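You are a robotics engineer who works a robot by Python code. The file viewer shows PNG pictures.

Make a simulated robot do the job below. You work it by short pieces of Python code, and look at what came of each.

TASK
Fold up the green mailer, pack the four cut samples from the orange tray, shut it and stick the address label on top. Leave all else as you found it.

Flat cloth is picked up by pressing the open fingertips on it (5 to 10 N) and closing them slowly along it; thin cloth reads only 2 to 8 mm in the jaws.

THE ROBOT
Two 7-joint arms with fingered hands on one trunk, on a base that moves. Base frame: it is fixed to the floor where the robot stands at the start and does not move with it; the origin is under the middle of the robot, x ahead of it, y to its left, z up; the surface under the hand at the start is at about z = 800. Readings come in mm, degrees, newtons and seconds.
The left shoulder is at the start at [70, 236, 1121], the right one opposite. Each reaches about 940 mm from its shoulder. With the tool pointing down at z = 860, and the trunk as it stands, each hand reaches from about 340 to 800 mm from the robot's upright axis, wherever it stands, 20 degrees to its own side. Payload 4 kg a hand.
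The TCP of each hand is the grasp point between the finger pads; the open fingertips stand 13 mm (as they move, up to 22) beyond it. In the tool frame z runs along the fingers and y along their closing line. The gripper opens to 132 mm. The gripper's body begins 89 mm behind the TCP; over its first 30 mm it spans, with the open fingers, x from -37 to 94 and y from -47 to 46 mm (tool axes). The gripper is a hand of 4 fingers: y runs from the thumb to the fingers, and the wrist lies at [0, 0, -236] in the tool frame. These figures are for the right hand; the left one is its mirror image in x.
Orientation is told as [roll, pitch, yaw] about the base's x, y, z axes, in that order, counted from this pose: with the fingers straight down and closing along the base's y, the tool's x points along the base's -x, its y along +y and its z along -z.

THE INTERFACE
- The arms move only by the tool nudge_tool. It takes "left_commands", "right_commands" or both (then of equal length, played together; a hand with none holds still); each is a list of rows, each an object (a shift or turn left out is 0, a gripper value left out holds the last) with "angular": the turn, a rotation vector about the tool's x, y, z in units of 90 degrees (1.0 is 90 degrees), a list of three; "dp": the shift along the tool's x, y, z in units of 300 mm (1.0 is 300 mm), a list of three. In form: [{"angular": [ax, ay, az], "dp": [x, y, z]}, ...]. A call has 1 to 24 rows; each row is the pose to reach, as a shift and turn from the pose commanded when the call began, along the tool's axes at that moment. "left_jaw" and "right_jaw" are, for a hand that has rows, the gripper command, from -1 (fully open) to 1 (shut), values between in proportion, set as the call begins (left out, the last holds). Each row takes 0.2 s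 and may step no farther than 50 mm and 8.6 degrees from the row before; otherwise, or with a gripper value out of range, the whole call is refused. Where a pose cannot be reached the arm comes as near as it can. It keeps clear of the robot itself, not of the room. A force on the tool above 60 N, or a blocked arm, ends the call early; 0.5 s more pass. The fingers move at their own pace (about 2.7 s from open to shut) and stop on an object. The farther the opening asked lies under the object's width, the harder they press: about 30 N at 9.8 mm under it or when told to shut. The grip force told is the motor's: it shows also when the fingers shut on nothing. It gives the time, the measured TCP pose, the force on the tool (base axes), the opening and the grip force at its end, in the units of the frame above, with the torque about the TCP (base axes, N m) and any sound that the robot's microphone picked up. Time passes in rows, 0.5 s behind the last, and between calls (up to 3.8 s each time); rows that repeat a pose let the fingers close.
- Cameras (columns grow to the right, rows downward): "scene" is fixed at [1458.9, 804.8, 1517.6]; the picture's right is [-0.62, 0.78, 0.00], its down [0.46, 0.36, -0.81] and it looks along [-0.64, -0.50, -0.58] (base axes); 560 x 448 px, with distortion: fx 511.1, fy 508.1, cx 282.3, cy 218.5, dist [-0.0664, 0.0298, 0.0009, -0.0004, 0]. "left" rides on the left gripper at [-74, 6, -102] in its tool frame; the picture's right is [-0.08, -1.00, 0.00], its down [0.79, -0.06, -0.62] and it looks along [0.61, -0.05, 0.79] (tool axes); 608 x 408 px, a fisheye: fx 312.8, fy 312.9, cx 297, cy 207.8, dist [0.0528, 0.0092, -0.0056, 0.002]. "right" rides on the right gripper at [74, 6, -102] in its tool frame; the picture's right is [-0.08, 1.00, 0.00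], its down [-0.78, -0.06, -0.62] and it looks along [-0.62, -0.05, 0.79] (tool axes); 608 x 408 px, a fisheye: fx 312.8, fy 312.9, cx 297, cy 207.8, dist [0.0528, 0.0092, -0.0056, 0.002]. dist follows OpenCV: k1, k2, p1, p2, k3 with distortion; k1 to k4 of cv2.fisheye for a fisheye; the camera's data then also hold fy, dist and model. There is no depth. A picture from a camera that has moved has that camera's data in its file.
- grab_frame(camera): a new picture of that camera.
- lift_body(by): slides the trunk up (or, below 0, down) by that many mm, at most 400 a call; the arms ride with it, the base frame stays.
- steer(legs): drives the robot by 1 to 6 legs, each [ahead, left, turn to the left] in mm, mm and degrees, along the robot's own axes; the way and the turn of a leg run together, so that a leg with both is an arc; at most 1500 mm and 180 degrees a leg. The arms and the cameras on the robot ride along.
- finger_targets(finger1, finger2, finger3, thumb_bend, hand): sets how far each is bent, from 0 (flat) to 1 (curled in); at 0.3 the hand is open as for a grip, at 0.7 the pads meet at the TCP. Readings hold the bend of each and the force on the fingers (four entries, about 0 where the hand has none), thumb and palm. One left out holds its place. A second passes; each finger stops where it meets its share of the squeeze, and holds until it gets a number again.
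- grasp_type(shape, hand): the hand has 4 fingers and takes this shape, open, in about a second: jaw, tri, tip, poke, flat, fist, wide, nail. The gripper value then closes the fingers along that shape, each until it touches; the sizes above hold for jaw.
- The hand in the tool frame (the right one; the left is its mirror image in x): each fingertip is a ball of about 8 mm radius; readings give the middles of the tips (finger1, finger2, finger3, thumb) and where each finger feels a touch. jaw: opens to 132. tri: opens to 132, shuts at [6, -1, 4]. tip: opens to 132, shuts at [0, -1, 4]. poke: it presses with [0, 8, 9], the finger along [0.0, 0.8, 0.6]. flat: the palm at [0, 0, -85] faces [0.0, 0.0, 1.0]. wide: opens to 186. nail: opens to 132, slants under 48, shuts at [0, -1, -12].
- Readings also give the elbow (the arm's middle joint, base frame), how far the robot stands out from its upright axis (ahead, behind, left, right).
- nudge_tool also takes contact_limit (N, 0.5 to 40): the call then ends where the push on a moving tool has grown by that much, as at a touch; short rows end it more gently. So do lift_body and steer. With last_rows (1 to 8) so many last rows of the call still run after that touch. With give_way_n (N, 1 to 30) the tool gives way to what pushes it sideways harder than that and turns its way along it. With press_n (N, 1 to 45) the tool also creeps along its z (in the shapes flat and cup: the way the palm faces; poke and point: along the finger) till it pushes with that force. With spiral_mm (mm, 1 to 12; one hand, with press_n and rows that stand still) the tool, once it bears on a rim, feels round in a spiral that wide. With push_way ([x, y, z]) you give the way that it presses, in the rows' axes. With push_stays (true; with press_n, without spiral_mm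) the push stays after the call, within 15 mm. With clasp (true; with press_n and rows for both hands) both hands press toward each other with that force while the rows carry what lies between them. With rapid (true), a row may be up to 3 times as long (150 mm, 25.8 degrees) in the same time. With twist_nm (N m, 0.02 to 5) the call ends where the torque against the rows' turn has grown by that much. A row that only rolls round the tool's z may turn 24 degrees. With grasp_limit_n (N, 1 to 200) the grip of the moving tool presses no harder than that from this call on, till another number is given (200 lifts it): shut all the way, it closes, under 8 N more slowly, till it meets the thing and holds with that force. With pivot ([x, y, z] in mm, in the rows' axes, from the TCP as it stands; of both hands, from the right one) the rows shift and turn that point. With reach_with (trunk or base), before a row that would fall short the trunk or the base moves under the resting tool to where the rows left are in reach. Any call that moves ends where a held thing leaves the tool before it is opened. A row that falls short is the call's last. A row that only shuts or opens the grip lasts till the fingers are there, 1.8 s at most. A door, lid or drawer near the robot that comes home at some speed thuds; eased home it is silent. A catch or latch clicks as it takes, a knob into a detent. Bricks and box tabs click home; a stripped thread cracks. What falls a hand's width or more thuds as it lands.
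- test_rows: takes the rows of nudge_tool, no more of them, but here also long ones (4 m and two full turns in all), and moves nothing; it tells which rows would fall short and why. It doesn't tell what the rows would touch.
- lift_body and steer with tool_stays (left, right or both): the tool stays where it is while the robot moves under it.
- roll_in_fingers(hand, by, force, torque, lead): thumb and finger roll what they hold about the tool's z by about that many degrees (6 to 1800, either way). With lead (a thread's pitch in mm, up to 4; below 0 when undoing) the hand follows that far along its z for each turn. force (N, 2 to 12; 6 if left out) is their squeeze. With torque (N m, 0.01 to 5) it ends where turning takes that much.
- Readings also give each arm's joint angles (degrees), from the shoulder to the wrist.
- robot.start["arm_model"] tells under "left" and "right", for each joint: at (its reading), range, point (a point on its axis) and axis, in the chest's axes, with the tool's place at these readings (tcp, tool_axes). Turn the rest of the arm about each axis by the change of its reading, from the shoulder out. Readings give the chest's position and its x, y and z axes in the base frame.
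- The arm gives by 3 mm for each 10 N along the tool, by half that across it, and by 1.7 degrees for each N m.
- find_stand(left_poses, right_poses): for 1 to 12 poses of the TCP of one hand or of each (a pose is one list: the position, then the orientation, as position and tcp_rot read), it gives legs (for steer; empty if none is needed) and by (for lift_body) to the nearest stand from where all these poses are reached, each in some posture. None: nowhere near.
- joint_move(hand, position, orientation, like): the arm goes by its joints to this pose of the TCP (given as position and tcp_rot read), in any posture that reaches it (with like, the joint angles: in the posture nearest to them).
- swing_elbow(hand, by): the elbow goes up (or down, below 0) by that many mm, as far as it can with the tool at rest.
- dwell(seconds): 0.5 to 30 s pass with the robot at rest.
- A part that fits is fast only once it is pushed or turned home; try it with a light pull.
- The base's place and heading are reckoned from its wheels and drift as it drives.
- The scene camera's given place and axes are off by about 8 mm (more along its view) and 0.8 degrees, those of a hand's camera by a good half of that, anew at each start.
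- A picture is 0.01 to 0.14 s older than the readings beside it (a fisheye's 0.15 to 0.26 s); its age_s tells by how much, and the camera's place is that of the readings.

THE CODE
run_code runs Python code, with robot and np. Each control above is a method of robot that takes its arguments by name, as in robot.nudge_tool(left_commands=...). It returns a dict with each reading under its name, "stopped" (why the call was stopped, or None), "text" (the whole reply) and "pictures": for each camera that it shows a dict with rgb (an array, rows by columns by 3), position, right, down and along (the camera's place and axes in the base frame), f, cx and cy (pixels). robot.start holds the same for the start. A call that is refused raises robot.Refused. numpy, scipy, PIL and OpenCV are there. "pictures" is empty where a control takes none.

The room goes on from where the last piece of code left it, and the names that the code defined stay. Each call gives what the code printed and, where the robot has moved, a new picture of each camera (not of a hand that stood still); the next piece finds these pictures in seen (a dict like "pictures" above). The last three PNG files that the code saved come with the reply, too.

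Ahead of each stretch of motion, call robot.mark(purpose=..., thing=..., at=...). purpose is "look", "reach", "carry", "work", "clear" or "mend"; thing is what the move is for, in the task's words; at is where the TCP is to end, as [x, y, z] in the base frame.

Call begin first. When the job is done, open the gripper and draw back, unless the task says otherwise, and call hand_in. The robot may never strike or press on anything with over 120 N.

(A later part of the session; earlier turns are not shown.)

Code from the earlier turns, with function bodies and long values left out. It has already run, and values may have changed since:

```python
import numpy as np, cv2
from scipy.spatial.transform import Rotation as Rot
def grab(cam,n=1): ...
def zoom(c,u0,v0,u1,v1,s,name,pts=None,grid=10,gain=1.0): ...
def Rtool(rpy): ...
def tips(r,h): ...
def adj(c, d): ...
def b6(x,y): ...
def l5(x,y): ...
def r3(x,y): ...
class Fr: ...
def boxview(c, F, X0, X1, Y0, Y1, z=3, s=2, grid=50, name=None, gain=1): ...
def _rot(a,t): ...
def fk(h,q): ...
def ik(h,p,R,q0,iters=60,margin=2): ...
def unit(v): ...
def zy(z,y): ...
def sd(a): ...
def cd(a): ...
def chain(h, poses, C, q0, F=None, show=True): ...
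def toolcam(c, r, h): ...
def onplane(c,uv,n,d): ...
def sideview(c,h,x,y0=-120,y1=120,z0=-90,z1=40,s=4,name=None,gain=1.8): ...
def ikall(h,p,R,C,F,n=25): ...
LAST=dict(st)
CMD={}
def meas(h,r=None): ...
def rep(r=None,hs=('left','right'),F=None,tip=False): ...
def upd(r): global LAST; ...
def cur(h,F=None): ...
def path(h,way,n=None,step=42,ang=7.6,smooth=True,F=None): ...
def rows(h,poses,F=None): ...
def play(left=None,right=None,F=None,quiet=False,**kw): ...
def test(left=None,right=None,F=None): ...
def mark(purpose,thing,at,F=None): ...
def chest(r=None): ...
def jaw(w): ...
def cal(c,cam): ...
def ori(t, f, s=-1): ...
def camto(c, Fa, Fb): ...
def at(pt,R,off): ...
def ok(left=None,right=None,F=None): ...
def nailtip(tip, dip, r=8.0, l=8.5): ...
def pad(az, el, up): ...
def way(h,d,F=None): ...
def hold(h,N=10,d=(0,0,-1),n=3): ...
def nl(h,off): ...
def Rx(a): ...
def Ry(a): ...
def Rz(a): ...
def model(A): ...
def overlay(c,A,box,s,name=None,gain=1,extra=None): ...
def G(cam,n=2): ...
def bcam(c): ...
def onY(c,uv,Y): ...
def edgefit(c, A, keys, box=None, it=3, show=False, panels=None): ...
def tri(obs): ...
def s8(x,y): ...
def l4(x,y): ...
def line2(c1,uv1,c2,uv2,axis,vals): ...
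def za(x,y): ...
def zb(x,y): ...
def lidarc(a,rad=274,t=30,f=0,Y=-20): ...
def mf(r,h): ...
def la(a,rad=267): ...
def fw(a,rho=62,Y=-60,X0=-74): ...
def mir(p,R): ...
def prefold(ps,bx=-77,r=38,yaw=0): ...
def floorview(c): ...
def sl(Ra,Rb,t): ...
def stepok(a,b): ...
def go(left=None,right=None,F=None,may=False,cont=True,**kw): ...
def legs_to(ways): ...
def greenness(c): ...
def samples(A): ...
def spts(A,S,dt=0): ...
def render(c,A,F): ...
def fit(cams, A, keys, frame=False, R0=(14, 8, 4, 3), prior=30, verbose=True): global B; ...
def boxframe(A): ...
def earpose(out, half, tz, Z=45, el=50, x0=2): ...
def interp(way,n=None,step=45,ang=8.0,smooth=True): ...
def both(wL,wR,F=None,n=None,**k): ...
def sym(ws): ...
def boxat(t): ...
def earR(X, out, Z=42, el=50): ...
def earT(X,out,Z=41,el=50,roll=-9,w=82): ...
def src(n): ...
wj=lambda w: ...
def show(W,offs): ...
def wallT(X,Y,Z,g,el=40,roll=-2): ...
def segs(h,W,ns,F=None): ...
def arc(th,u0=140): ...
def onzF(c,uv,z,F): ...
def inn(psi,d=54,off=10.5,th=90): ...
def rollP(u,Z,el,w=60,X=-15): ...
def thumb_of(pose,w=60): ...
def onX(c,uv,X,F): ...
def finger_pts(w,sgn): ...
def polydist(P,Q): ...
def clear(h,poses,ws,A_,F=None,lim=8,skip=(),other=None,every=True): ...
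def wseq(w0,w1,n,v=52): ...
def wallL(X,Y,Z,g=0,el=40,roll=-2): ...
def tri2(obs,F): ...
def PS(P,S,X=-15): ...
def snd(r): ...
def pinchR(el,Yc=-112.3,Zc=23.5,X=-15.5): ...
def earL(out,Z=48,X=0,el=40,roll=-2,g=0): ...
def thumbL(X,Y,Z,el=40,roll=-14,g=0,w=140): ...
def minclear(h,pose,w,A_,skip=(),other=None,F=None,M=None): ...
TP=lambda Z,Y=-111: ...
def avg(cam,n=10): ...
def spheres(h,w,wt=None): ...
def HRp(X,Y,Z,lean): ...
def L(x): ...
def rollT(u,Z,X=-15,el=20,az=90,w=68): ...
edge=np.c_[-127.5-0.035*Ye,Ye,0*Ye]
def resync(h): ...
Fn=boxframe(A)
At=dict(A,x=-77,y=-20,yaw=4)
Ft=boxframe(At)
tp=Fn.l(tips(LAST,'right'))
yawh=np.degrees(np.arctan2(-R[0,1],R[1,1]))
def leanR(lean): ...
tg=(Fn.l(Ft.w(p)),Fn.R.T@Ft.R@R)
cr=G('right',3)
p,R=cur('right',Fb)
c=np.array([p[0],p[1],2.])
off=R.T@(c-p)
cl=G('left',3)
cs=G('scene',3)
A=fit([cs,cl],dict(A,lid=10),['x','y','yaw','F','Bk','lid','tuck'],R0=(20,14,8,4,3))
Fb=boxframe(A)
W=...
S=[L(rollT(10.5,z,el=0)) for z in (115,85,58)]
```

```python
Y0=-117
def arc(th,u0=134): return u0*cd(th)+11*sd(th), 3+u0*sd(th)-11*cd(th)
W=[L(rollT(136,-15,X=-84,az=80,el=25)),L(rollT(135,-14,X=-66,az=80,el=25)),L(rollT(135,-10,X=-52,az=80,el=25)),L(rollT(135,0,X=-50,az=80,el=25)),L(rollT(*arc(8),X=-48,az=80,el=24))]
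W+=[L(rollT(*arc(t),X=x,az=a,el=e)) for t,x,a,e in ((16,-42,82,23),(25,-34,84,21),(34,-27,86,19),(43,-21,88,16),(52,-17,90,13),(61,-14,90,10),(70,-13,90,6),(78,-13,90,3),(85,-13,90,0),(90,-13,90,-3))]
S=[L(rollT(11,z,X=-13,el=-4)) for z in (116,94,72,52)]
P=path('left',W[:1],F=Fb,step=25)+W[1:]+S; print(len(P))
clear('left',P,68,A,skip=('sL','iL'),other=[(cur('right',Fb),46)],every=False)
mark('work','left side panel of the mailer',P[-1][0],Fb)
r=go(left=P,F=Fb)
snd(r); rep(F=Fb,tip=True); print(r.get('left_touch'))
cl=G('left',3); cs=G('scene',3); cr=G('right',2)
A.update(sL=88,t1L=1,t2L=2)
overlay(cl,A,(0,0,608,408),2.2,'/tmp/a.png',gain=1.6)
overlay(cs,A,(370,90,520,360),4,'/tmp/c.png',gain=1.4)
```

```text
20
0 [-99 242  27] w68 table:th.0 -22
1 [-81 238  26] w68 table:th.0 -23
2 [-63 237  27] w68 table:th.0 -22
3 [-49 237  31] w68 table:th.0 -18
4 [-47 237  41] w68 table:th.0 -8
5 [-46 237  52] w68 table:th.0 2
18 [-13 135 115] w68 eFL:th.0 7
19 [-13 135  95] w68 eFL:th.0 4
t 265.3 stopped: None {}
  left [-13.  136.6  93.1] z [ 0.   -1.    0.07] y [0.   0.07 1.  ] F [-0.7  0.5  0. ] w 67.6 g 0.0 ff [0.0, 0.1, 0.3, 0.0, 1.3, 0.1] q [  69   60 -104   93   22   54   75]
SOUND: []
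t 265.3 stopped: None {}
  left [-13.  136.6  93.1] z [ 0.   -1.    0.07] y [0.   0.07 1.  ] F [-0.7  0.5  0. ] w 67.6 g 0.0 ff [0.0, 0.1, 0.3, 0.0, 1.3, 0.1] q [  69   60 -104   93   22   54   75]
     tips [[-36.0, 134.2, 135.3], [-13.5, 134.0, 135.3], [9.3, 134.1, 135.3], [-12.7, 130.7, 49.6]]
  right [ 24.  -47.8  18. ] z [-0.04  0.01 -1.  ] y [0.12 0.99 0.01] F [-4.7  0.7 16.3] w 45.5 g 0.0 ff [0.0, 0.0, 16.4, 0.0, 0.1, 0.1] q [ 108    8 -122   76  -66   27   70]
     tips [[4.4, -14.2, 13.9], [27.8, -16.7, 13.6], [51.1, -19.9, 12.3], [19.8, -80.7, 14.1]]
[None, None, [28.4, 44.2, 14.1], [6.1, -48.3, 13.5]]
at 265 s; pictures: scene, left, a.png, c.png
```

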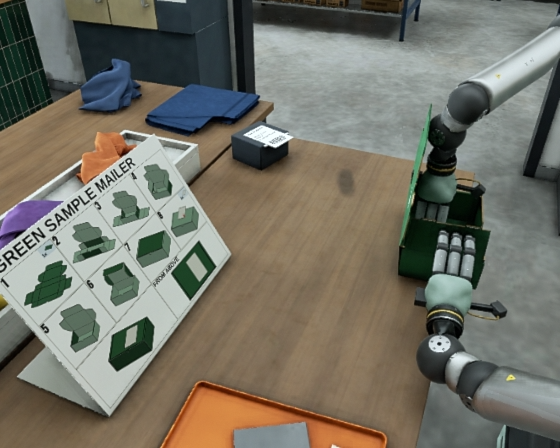

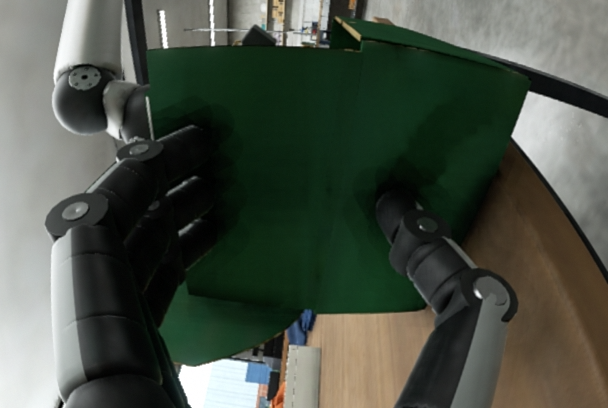

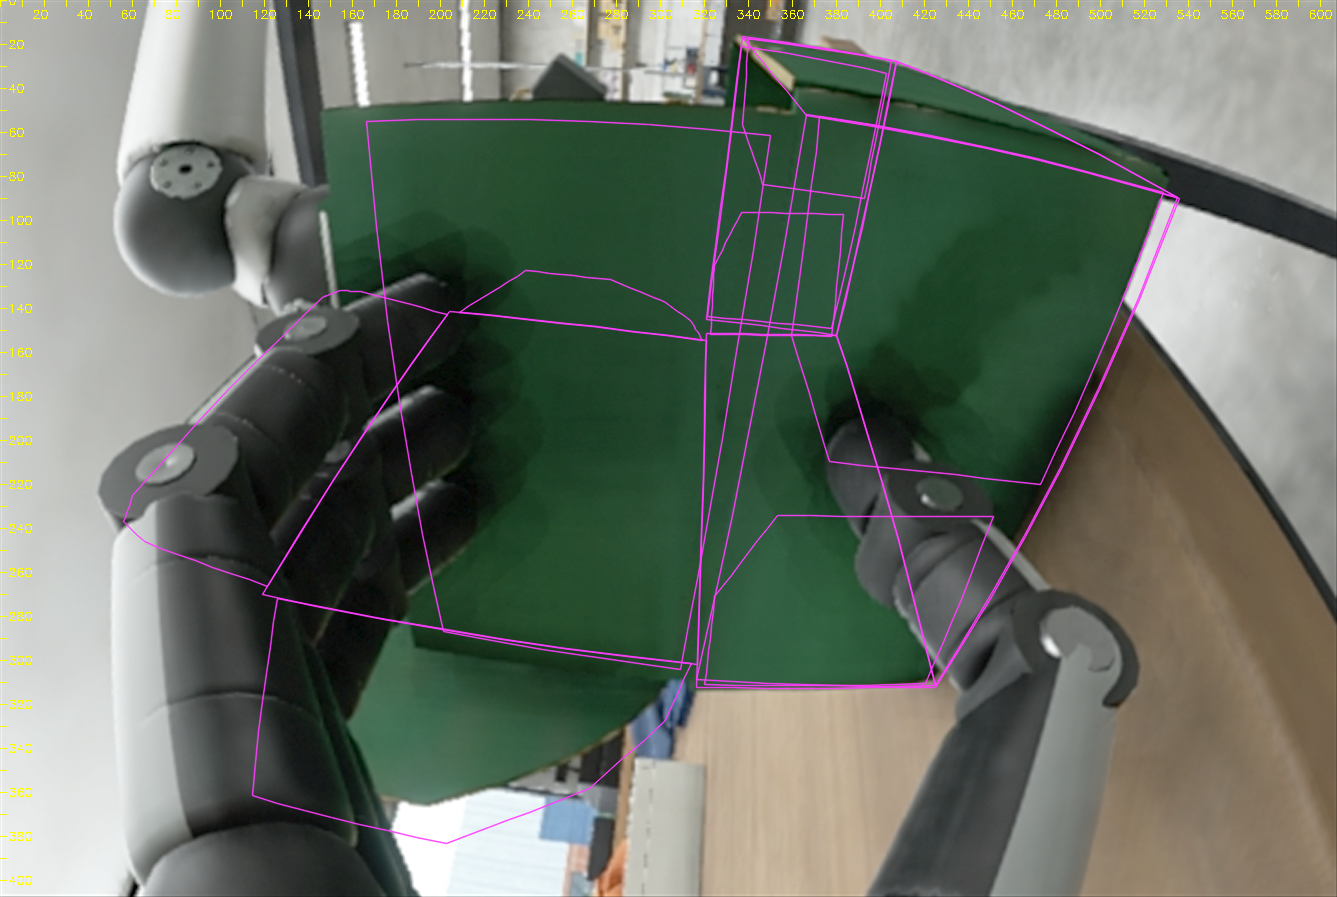

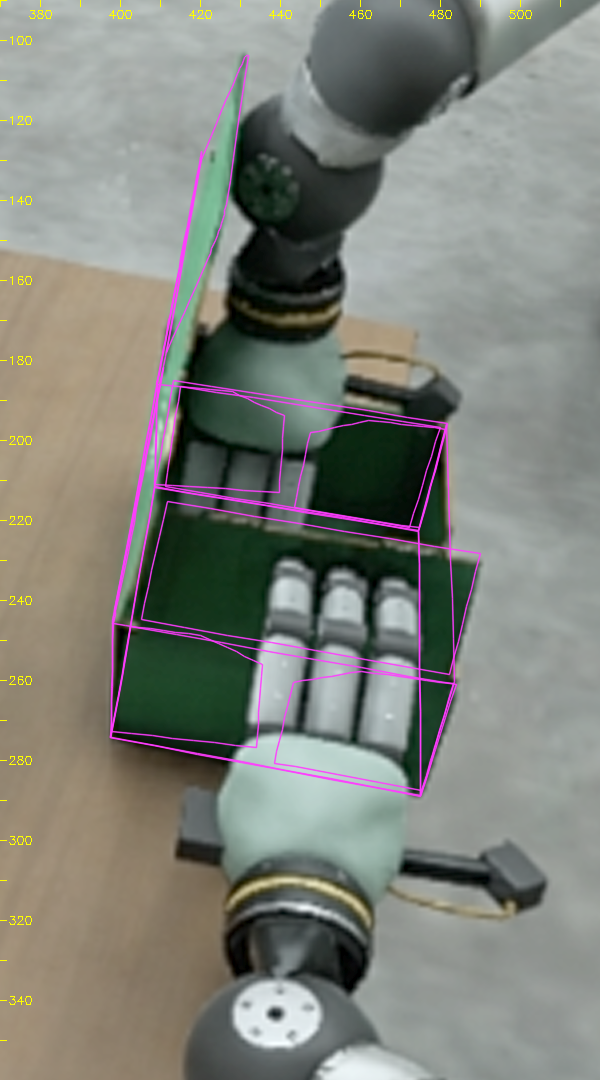

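```python
Y0=-116.5
def inn(psi,d=53,off=11.3,th=90):
    a1=th+psi*0.3; a2=th+psi
    u=74.5*cd(th)+5.3*cd(a1)+d*cd(a2)+off*sd(a2); Z=3+74.5*sd(th)+5.3*sd(a1)+d*sd(a2)-off*cd(a2)
    return u,Z
W=[]
for ps,el,th_ in ((4,3,89.5),(15,11,90.5),(27,19,91),(39,27,91),(51,34,91),(63,41,91),(75,47,90.5),(86,52,90),(96,56,89.5),(106,59,89)):
    x=rollP(*inn(ps,th=th_),el,68,X=-13); W.append(L(x)); print(ps,np.round(inn(ps,th=th_),1),thumb_of(x,68).round(1))
clear('left',W,68,A,skip=('sL','iL','eFL','eBL'),other=[(cur('right',Fb),46)],every=False)
mark('work','left side panel of the mailer',W[-1][0],Fb)
r=go(left=W,F=Fb)
snd(r); rep(F=Fb,tip=True); print(r.get('left_touch'))
cl=G('left',3); cs=G('scene',3); cr=G('right',2)
A.update(sL=89,t1L=30,t2L=76)
overlay(cl,A,(0,0,608,408),2.2,'/tmp/a.png',gain=1.6)
overlay(cs,A,(370,90,520,360),4,'/tmp/c.png',gain=1.4)
```

```text
4 [  8.6 136.4] [14.1 51.1]
15 [ -4.4 136.9] [12.9 53.1]
27 [-17.  134.8] [11.7 54.3]
39 [-27.9 130.5] [11.8 54.8]
51 [-37.6 124.1] [11.  53.8]
63 [-45.8 115.9] [11.1 52. ]
75 [-51.2 106.6] [12. 49.]
86 [-54.4  97.2] [13.6 45.4]
96 [-55.7  88.3] [15.7 41.3]
106 [-55.5  79.2] [18.3 36.1]
t 267.8 stopped: None {}
  left [-12.   99.7  63.6] z [ 0.   -0.52 -0.85] y [-0.   -0.85  0.52] F [-0.8 -2.2  2.1] w 68.7 g 0.0 ff [1.0, 0.9, 0.8, 0.0, 0.0, 0.1] q [ 114   42 -121  106  -40   22   76]
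SOUND: []
t 267.8 stopped: None {}
  left [-12.   99.7  63.6] z [ 0.   -0.52 -0.85] y [-0.   -0.85  0.52] F [-0.8 -2.2  2.1] w 68.7 g 0.0 ff [1.0, 0.9, 0.8, 0.0, 0.0, 0.1] q [ 114   42 -121  106  -40   22   76]
     tips [[-34.6, 60.6, 82.5], [-12.5, 60.6, 82.0], [10.3, 60.4, 81.4], [-12.4, 134.4, 38.3]]
  right [ 24.1 -48.   17.6] z [-0.04  0.01 -1.  ] y [0.12 0.99 0.01] F [-2.8  1.6 15.1] w 46.1 g 0.0 ff [0.1, 0.0, 17.0, 0.1, 1.9, 0.0] q [ 109    8 -121   76  -67   27   70]
     tips [[4.5, -14.4, 13.5], [27.9, -16.9, 13.2], [51.2, -20.1, 12.0], [20.0, -79.6, 14.2]]
[[-23.6, 39.8, 11.5], [-0.1, 39.1, 10.9], [22.2, 38.2, 11.3], None]
at 268 s; pictures: scene, left, a.png, c.png
```

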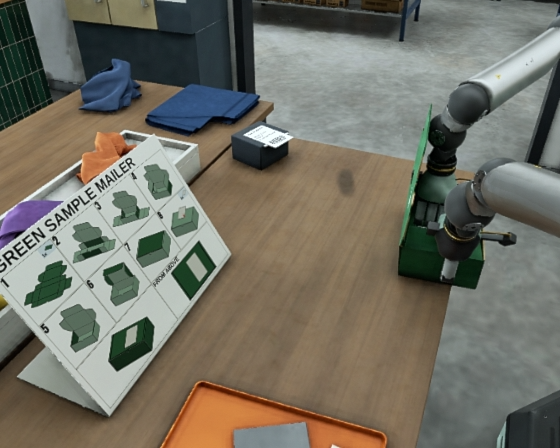

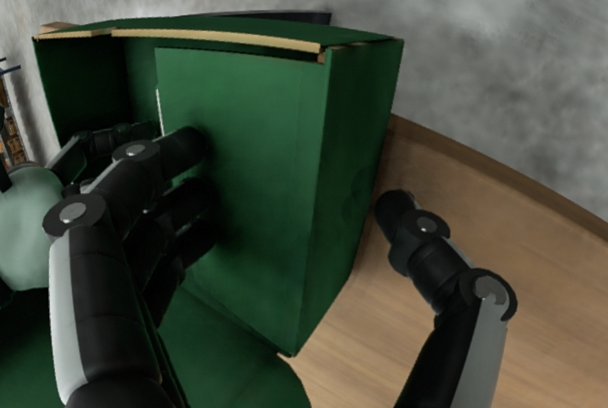

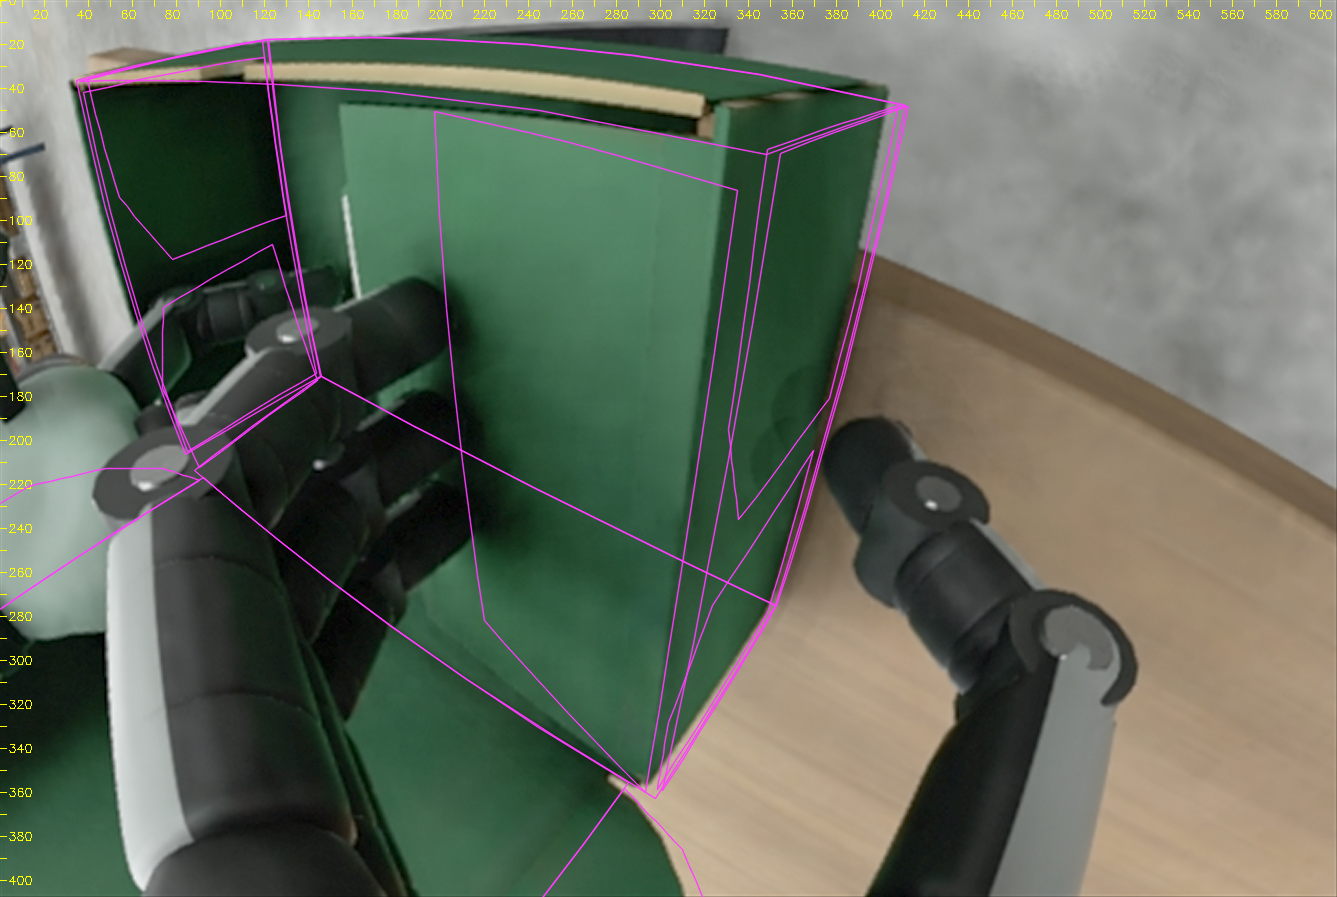

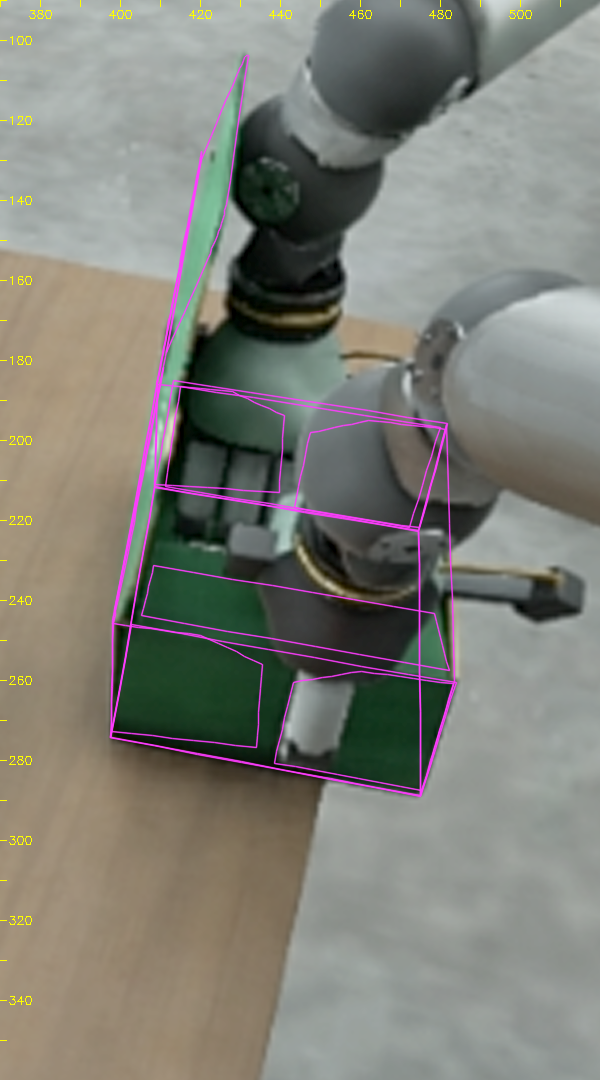

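```python
zoom(cl,290,20,420,120,9,'/tmp/a.png',gain=1.6)
print(Fb.l(np.array(cl['position'])))
for uv,z in (((402,40),1.5),((331,47),77.5),((325,47),77.5),((319,43),76),((293,357),77.5),((352,277),1.5),((155,48),68),((155,48),73)): print(uv,onzF(cl,uv,z,Fb).round(1))
```

```text
[-92.6 144.2 150. ]
(402, 40) [[-78.7 110.6   1.5]]
(331, 47) [[-80.8 111.   77.5]]
(325, 47) [[-80.5 109.4  77.5]]
(319, 43) [[-81.  106.9  76. ]]
(293, 357) [[ 75.5 113.   77.5]]
(352, 277) [[ 77.8 115.9   1.5]]
(155, 48) [[-70.4  26.5  68. ]]
(155, 48) [[-71.7  33.6  73. ]]
at 268 s; pictures: a.png
```

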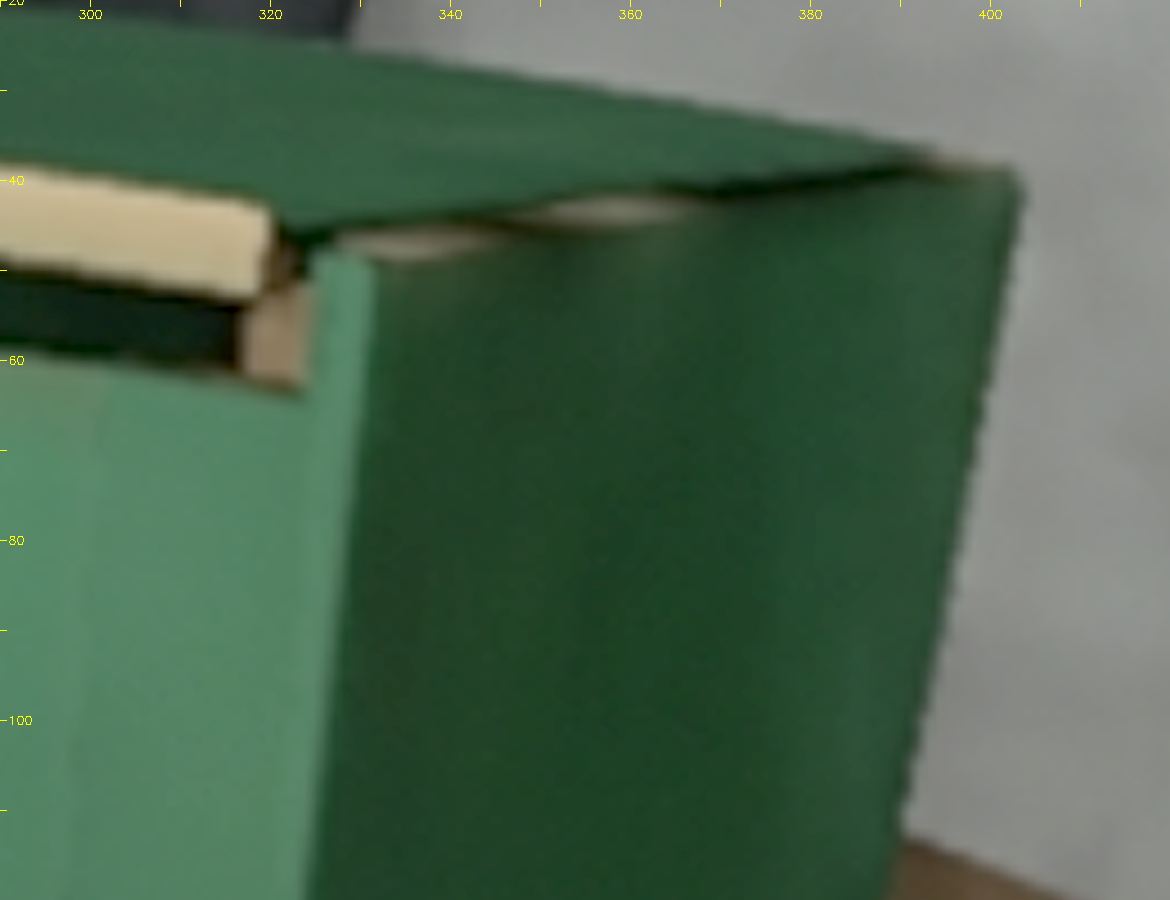

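```python
Y0=-111.0
def inn(psi,d=45,off=11.3,th=90):
    a1=th+min(90,psi*0.85); a2=th+psi
    u=74.5*cd(th)+5.3*cd(a1)+d*cd(a2)+off*sd(a2); Z=3+74.5*sd(th)+5.3*sd(a1)+d*sd(a2)-off*cd(a2)
    return u,Z
m1=rollP(*inn(113),61,58,X=-13)
tgt,w,el=PS(inn(128),(10.5,33),X=-13); print(tgt[0],w,el,inn(128))
mark('work','left side panel of the mailer',L(tgt)[0],Fb)
r=go(left=path('left',[L(m1),L(tgt)],n=4,F=Fb),F=Fb,left_jaw=wj(w),grasp_limit_n=18)
snd(r); rep(F=Fb,tip=True); print(r['left_fingertips'],r.get('left_touch'))
cl=G('left',3); cr=G('right',4)
zoom(cl,150,20,450,260,4,'/tmp/a.png',gain=1.6)
zoom(cr,380,0,608,408,3,'/tmp/b.png',gain=2.4)
```

```text
[-13.  -93.6  50.4] 46.1376452853267 65.48122076879974 (np.float64(-47.717458583482426), np.float64(58.69975512610134))
t 269.1 stopped: None {}
  left [-12.4  93.7  51.7] z [ 0.   -0.42 -0.91] y [ 0.   -0.91  0.42] F [1.2 0.4 1.6] w 53.9 g 5.3 ff [0.9, 1.0, 1.0, 0.1, 2.3, 0.0] q [ 114   36 -122  104  -44   21   78]
SOUND: []
t 269.1 stopped: None {}
  left [-12.4  93.7  51.7] z [ 0.   -0.42 -0.91] y [ 0.   -0.91  0.42] F [1.2 0.4 1.6] w 53.9 g 5.3 ff [0.9, 1.0, 1.0, 0.1, 2.3, 0.0] q [ 114   36 -122  104  -44   21   78]
     tips [[-34.8, 58.0, 63.1], [-12.2, 58.1, 62.4], [10.7, 58.9, 62.4], [-12.1, 123.6, 35.4]]
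  right [ 24.1 -48.1  17.9] z [-0.04  0.02 -1.  ] y [0.12 0.99 0.01] F [-3.   1.7 17.6] w 45.7 g 0.0 ff [0.1, 0.0, 17.8, 0.0, 1.2, 0.1] q [ 109    8 -121   76  -67   27   70]
     tips [[4.6, -14.5, 13.8], [28.0, -17.0, 13.6], [51.2, -20.2, 12.4], [19.7, -80.6, 13.9]]
[[-22.5, 37.2, 4.7], [0.1, 36.8, 5.3], [23.0, 36.1, 5.0], [0.3, -33.9, 2.2]] [[-22.5, 30.7, 9.5], [0.2, 30.5, 10.2], [23.3, 31.4, 9.1], [-0.1, -26.2, 5.2]]
at 269 s; pictures: scene, left, a.png, b.png
```

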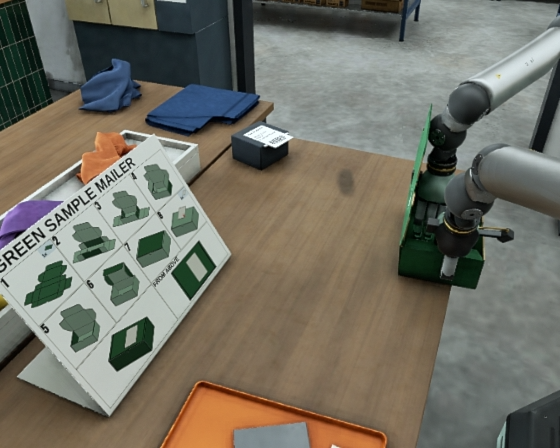

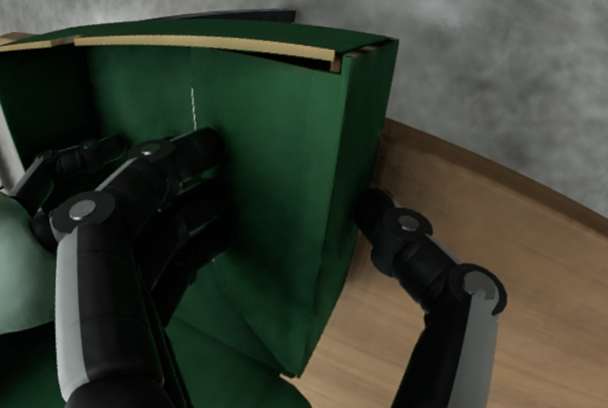

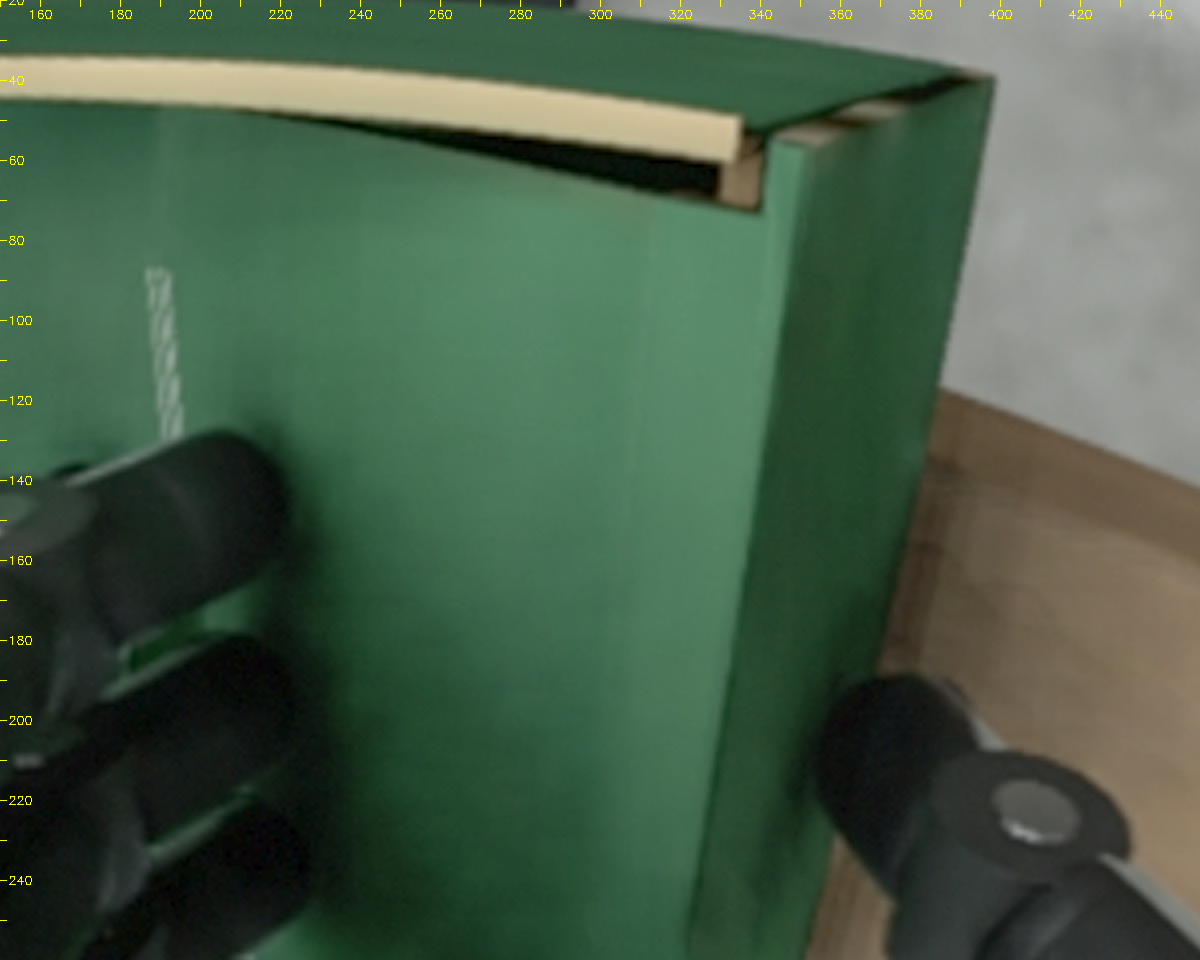

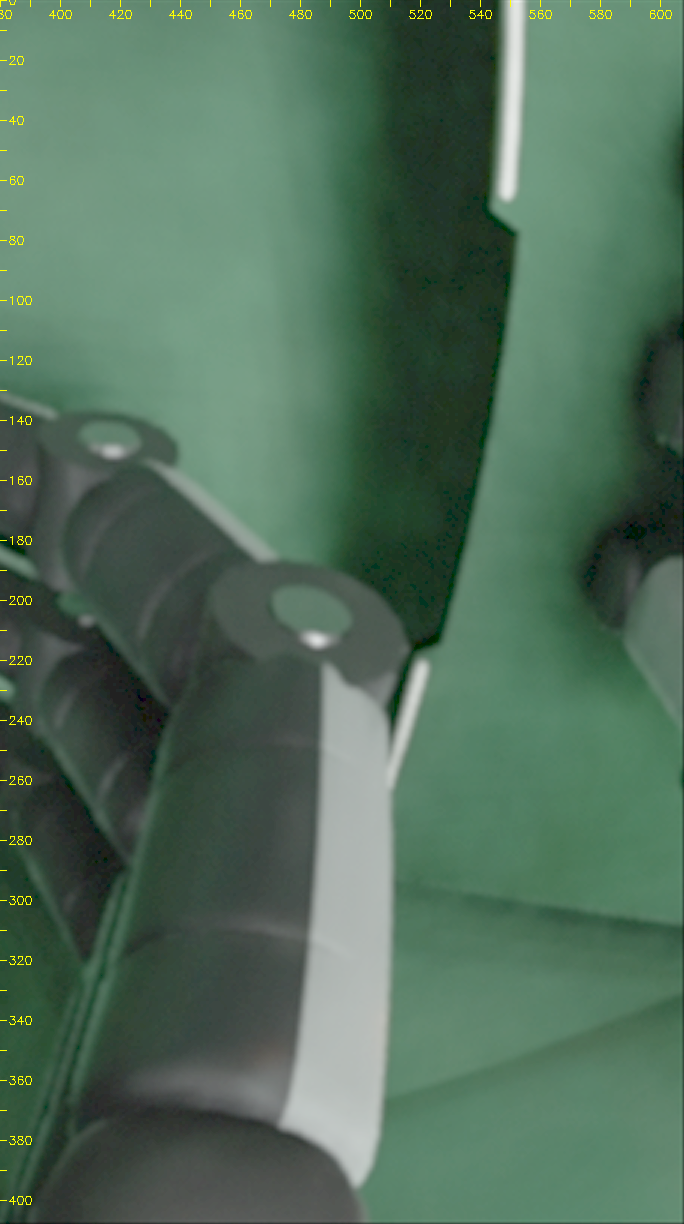

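```python
Y0=-112.5
mid,_,_=PS(inn(142,d=46),(10.5,32),X=-13)
tgt,w,el=PS(inn(156,d=46),(10.5,31),X=-13); print(tgt[0],w,el,inn(156,d=46))
r=go(left=path('left',[L(mid),L(tgt)],n=6,F=Fb),F=Fb,left_jaw=wj(w))
snd(r); rep(F=Fb,tip=True); print(r['left_fingertips'],r.get('left_touch'))
cl=G('left',3); cr=G('right',4)
zoom(cl,150,20,450,260,4,'/tmp/a.png',gain=1.6)
zoom(cr,380,0,608,408,3,'/tmp/b.png',gain=2.4)
```

```text
[ -13.  -100.8   40.3] 28.24181092614627 77.85932683883885 (np.float64(-34.332949252848195), np.float64(40.0730330151969))
t 271.1 stopped: None {}
  left [-11.3 101.9  42.5] z [ 0.   -0.21 -0.98] y [-0.   -0.98  0.21] F [0.1 0.4 0.4] w 38.6 g 7.8 ff [1.2, 0.7, 0.7, 0.0, 1.1, 0.1] q [ 117   26 -124  101  -51   21   81]
SOUND: []
t 271.1 stopped: None {}
  left [-11.3 101.9  42.5] z [ 0.   -0.21 -0.98] y [-0.   -0.98  0.21] F [0.1 0.4 0.4] w 38.6 g 7.8 ff [1.2, 0.7, 0.7, 0.0, 1.1, 0.1] q [ 117   26 -124  101  -51   21   81]
     tips [[-34.7, 73.8, 43.3], [-11.6, 74.2, 43.8], [11.2, 74.7, 43.1], [-11.0, 124.8, 35.8]]
  right [ 24.2 -48.2  17.5] z [-0.04  0.01 -1.  ] y [0.13 0.99 0.01] F [-2.6  3.1 15.9] w 46.1 g 0.1 ff [0.0, 0.1, 16.4, 0.0, 2.7, 0.1] q [ 108    8 -121   76  -67   27   70]
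     tips [[4.7, -14.5, 13.3], [28.1, -17.1, 13.1], [51.3, -20.4, 11.8], [19.4, -79.9, 13.8]]
[[-23.4, 27.6, 5.1], [-0.3, 27.3, 4.6], [22.5, 26.6, 5.2], [0.3, -23.8, 1.7]] [[-23.5, 22.6, 7.2], [0.1, 21.4, 7.9], [22.9, 21.4, 7.3], [-0.3, -16.0, 3.6]]
at 272 s; pictures: scene, left, a.png, b.png
```

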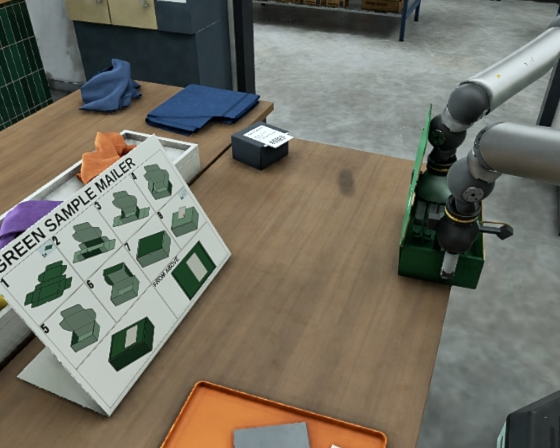

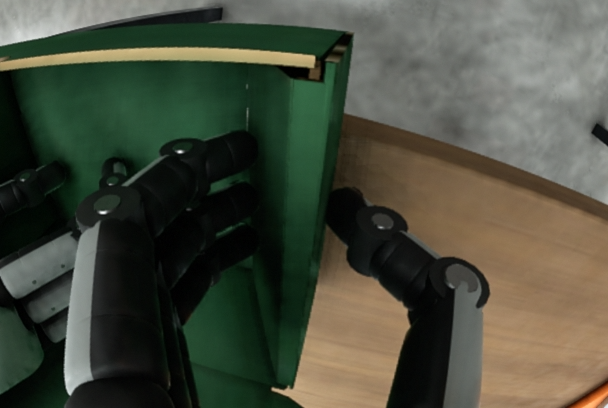

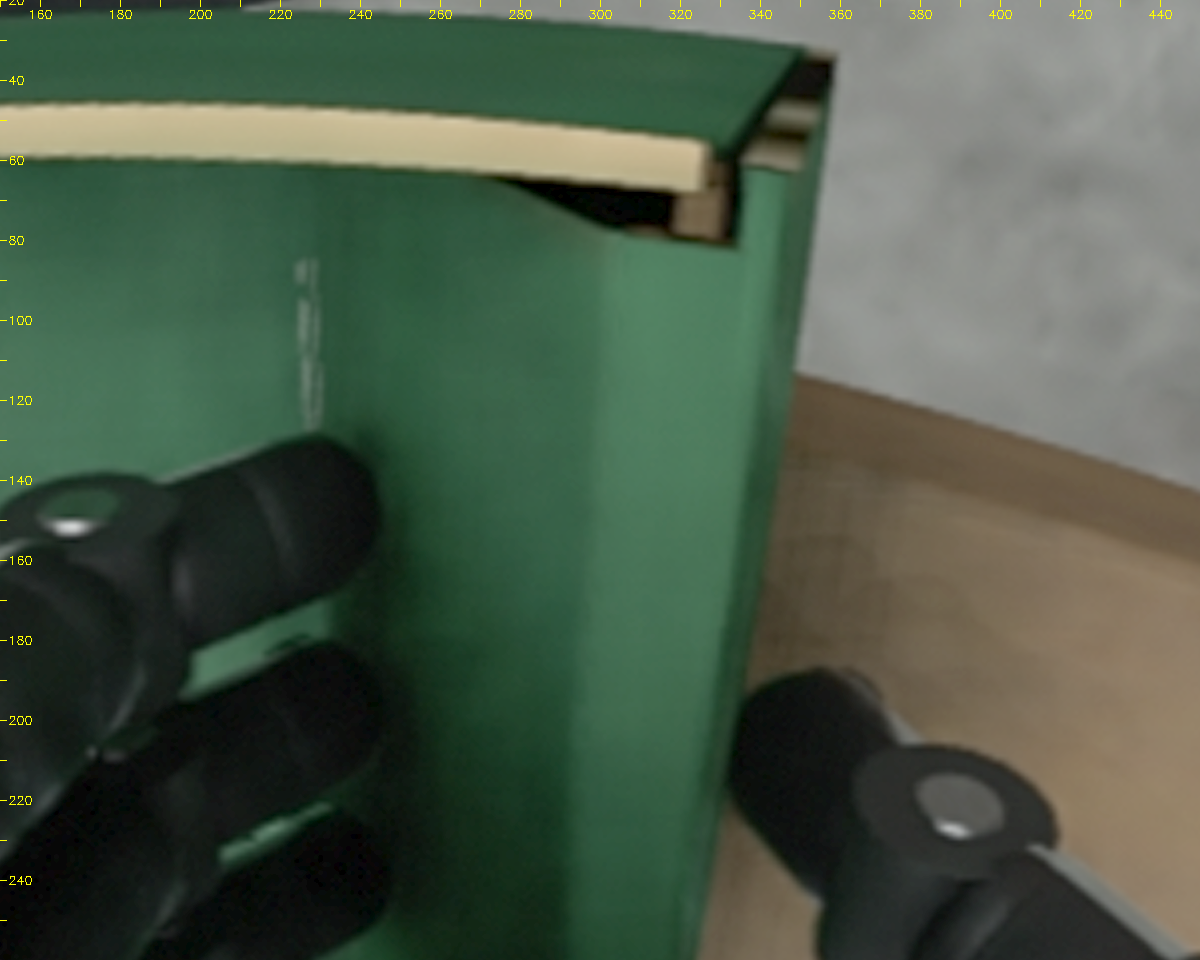

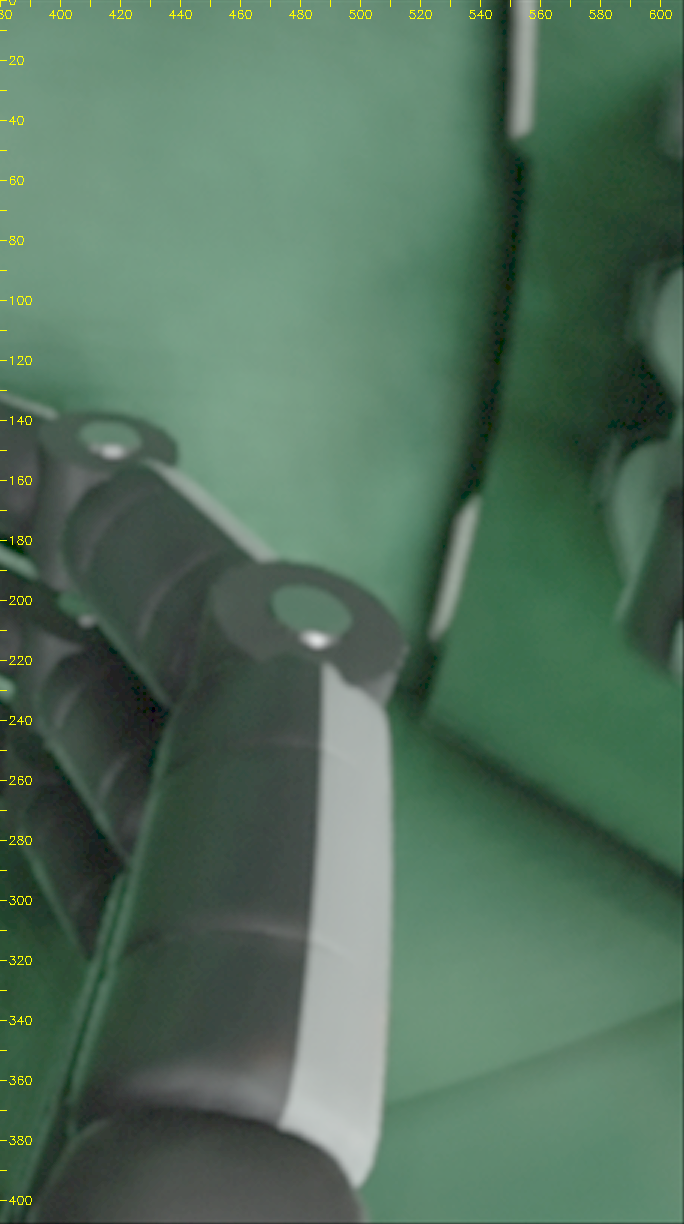

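```python
mid,_,_=PS(inn(168,d=46),(10,31),X=-12.5)
tgt=at([-12.5,-111.0,31.5],pad(90,89,1),[0,0,3.5])
r=go(left=path('left',[L(mid),L(tgt)],n=9,F=Fb)+[L(tgt)]*2,F=Fb,left_jaw=1,grasp_limit_n=16)
snd(r); rep(F=Fb,tip=True); print(r['left_fingertips'],r.get('left_touch'))
cl=G('left',3); im=avg('right',8)
zoom(cl,230,20,430,200,6,'/tmp/a.png',gain=1.6)
zoom(np.clip(im*4,0,255).astype(np.uint8),500,0,608,260,4,'/tmp/b.png',gain=1.4)
```

```text
t 274.9 stopped: None {}
  left [-12.3 106.   38.9] z [ 0.   -0.03 -1.  ] y [-0.   -1.    0.03] F [ 1.4 -5.9  8.6] w 23.6 g 15.7 ff [6.5, 5.0, 5.4, 0.1, 8.2, 0.0] q [ 118   18 -126   98  -58   23   83]
SOUND: []
t 274.9 stopped: None {}
  left [-12.3 106.   38.9] z [ 0.   -0.03 -1.  ] y [-0.   -1.    0.03] F [ 1.4 -5.9  8.6] w 23.6 g 15.7 ff [6.5, 5.0, 5.4, 0.1, 8.2, 0.0] q [ 118   18 -126   98  -58   23   83]
     tips [[-34.5, 86.9, 35.6], [-12.0, 86.3, 36.1], [10.9, 87.7, 35.9], [-13.0, 121.2, 37.2]]
  right [ 25.9 -48.4  18. ] z [-0.04  0.01 -1.  ] y [0.13 0.99 0.01] F [-1.3  1.9 16.8] w 45.7 g 0.0 ff [0.0, 0.0, 16.2, 0.0, 1.8, 0.0] q [ 108    8 -121   76  -67   27   70]
     tips [[6.5, -14.7, 13.9], [29.9, -17.4, 13.7], [53.1, -20.7, 12.4], [21.4, -81.6, 13.6]]
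[[-22.2, 19.1, 3.9], [0.3, 19.6, 3.4], [23.2, 18.2, 3.6], [-0.7, -15.2, 1.2]] [[-23.5, 13.3, 5.0], [-0.3, 13.5, 5.0], [23.1, 13.1, 5.1], [0.2, -8.0, 1.9]]
at 275 s; pictures: scene, left, a.png, b.png
```

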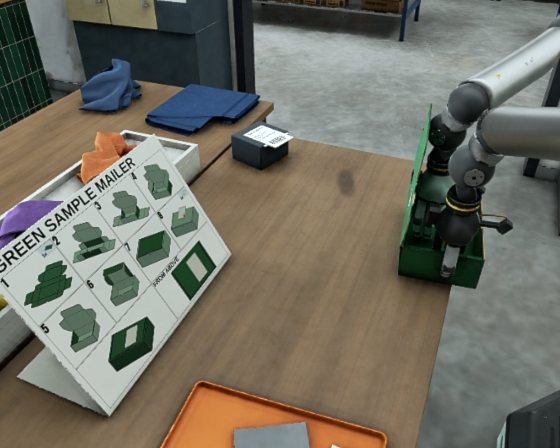

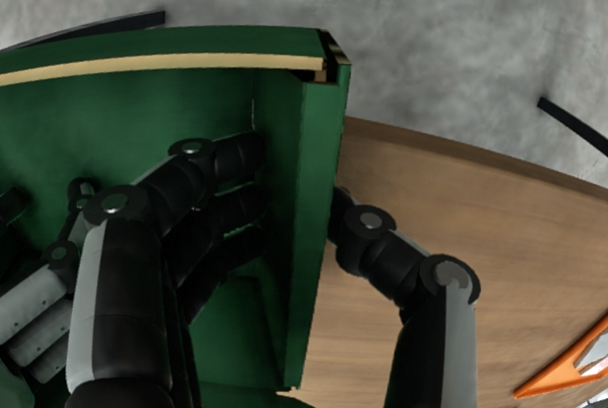

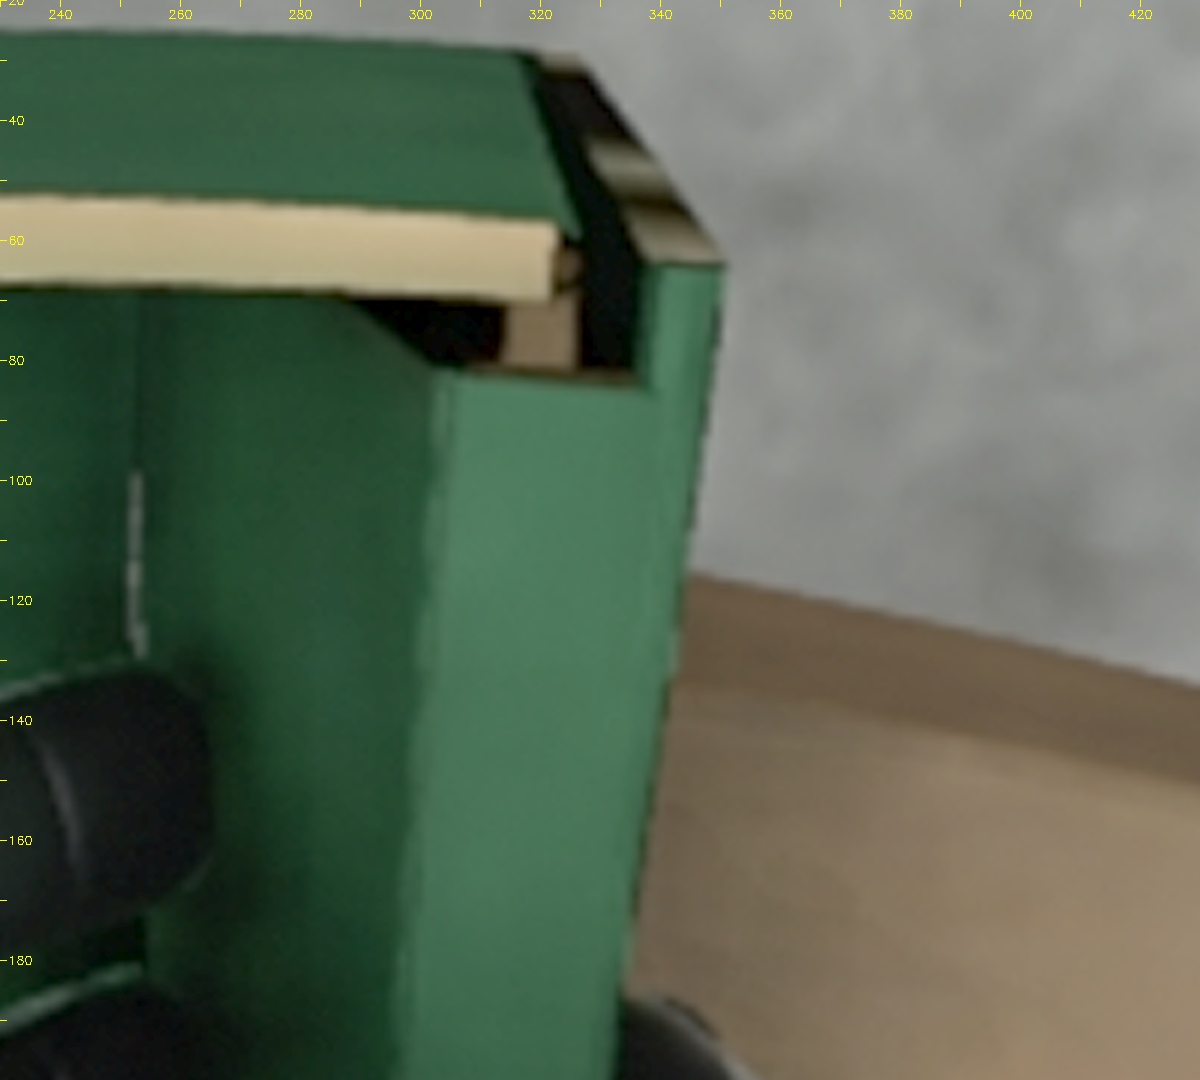

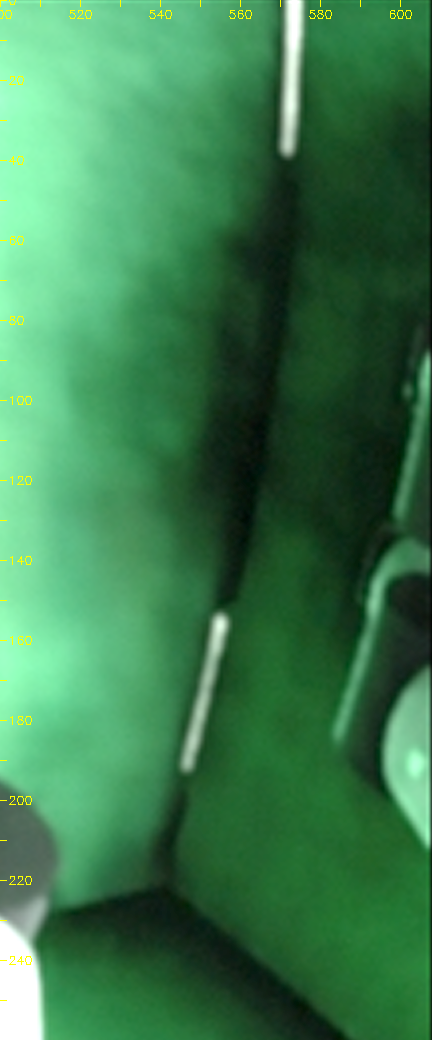

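```python
print(cur('left',Fb)[0])
tgt=at([-12.5,-108.5,38.5],pad(90,84,1),[0,0,3.5]); print(L(tgt)[0])
r=go(left=path('left',[L(tgt)],n=3,F=Fb)+[L(tgt)]*4,F=Fb,left_jaw=1,grasp_limit_n=20)
snd(r); rep(F=Fb,tip=True); print(r['left_fingertips'],r.get('left_touch'))
cl=G('left',3); im=avg('right',8)
zoom(cl,200,20,400,200,6,'/tmp/a.png',gain=1.6)
zoom(np.clip(im*4,0,255).astype(np.uint8),500,0,608,260,4,'/tmp/b.png',gain=1.4)
```

```text
[-12.5 106.9  36.3]
[-12.5 108.9  42. ]
t 276.5 stopped: None {}
  left [-12.5 108.   39.1] z [-0.   -0.1  -0.99] y [ 0.   -0.99  0.1 ] F [ 2.4 -5.5  0.2] w 21.8 g 19.9 ff [5.3, 4.9, 5.5, 0.0, 9.3, 0.1] q [ 118   22 -125  100  -56   22   82]
SOUND: []
t 276.5 stopped: None {}
  left [-12.5 108.   39.1] z [-0.   -0.1  -0.99] y [ 0.   -0.99  0.1 ] F [ 2.4 -5.5  0.2] w 21.8 g 19.9 ff [5.3, 4.9, 5.5, 0.0, 9.3, 0.1] q [ 118   22 -125  100  -56   22   82]
     tips [[-34.6, 88.6, 37.3], [-12.0, 88.5, 36.3], [10.8, 89.7, 37.3], [-13.3, 121.1, 36.6]]
  right [ 24.9 -49.6  17.5] z [-0.04  0.01 -1.  ] y [0.13 0.99 0.01] F [-1.6  1.5 16.3] w 46.3 g 0.1 ff [0.1, 0.1, 16.2, 0.0, 2.2, 0.0] q [ 108    8 -121   76  -67   27   71]
     tips [[5.5, -15.8, 13.4], [28.9, -18.5, 13.2], [52.1, -21.8, 11.9], [20.9, -82.1, 14.7]]
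[[-22.2, 19.1, 3.9], [0.4, 19.2, 4.8], [23.2, 18.2, 3.6], [-0.8, -13.2, 1.2]] [[-22.3, 12.7, 4.3], [-0.4, 13.1, 4.8], [23.9, 11.3, 5.2], [0.8, -6.5, 2.5]]
at 277 s; pictures: scene, left, a.png, b.png
```

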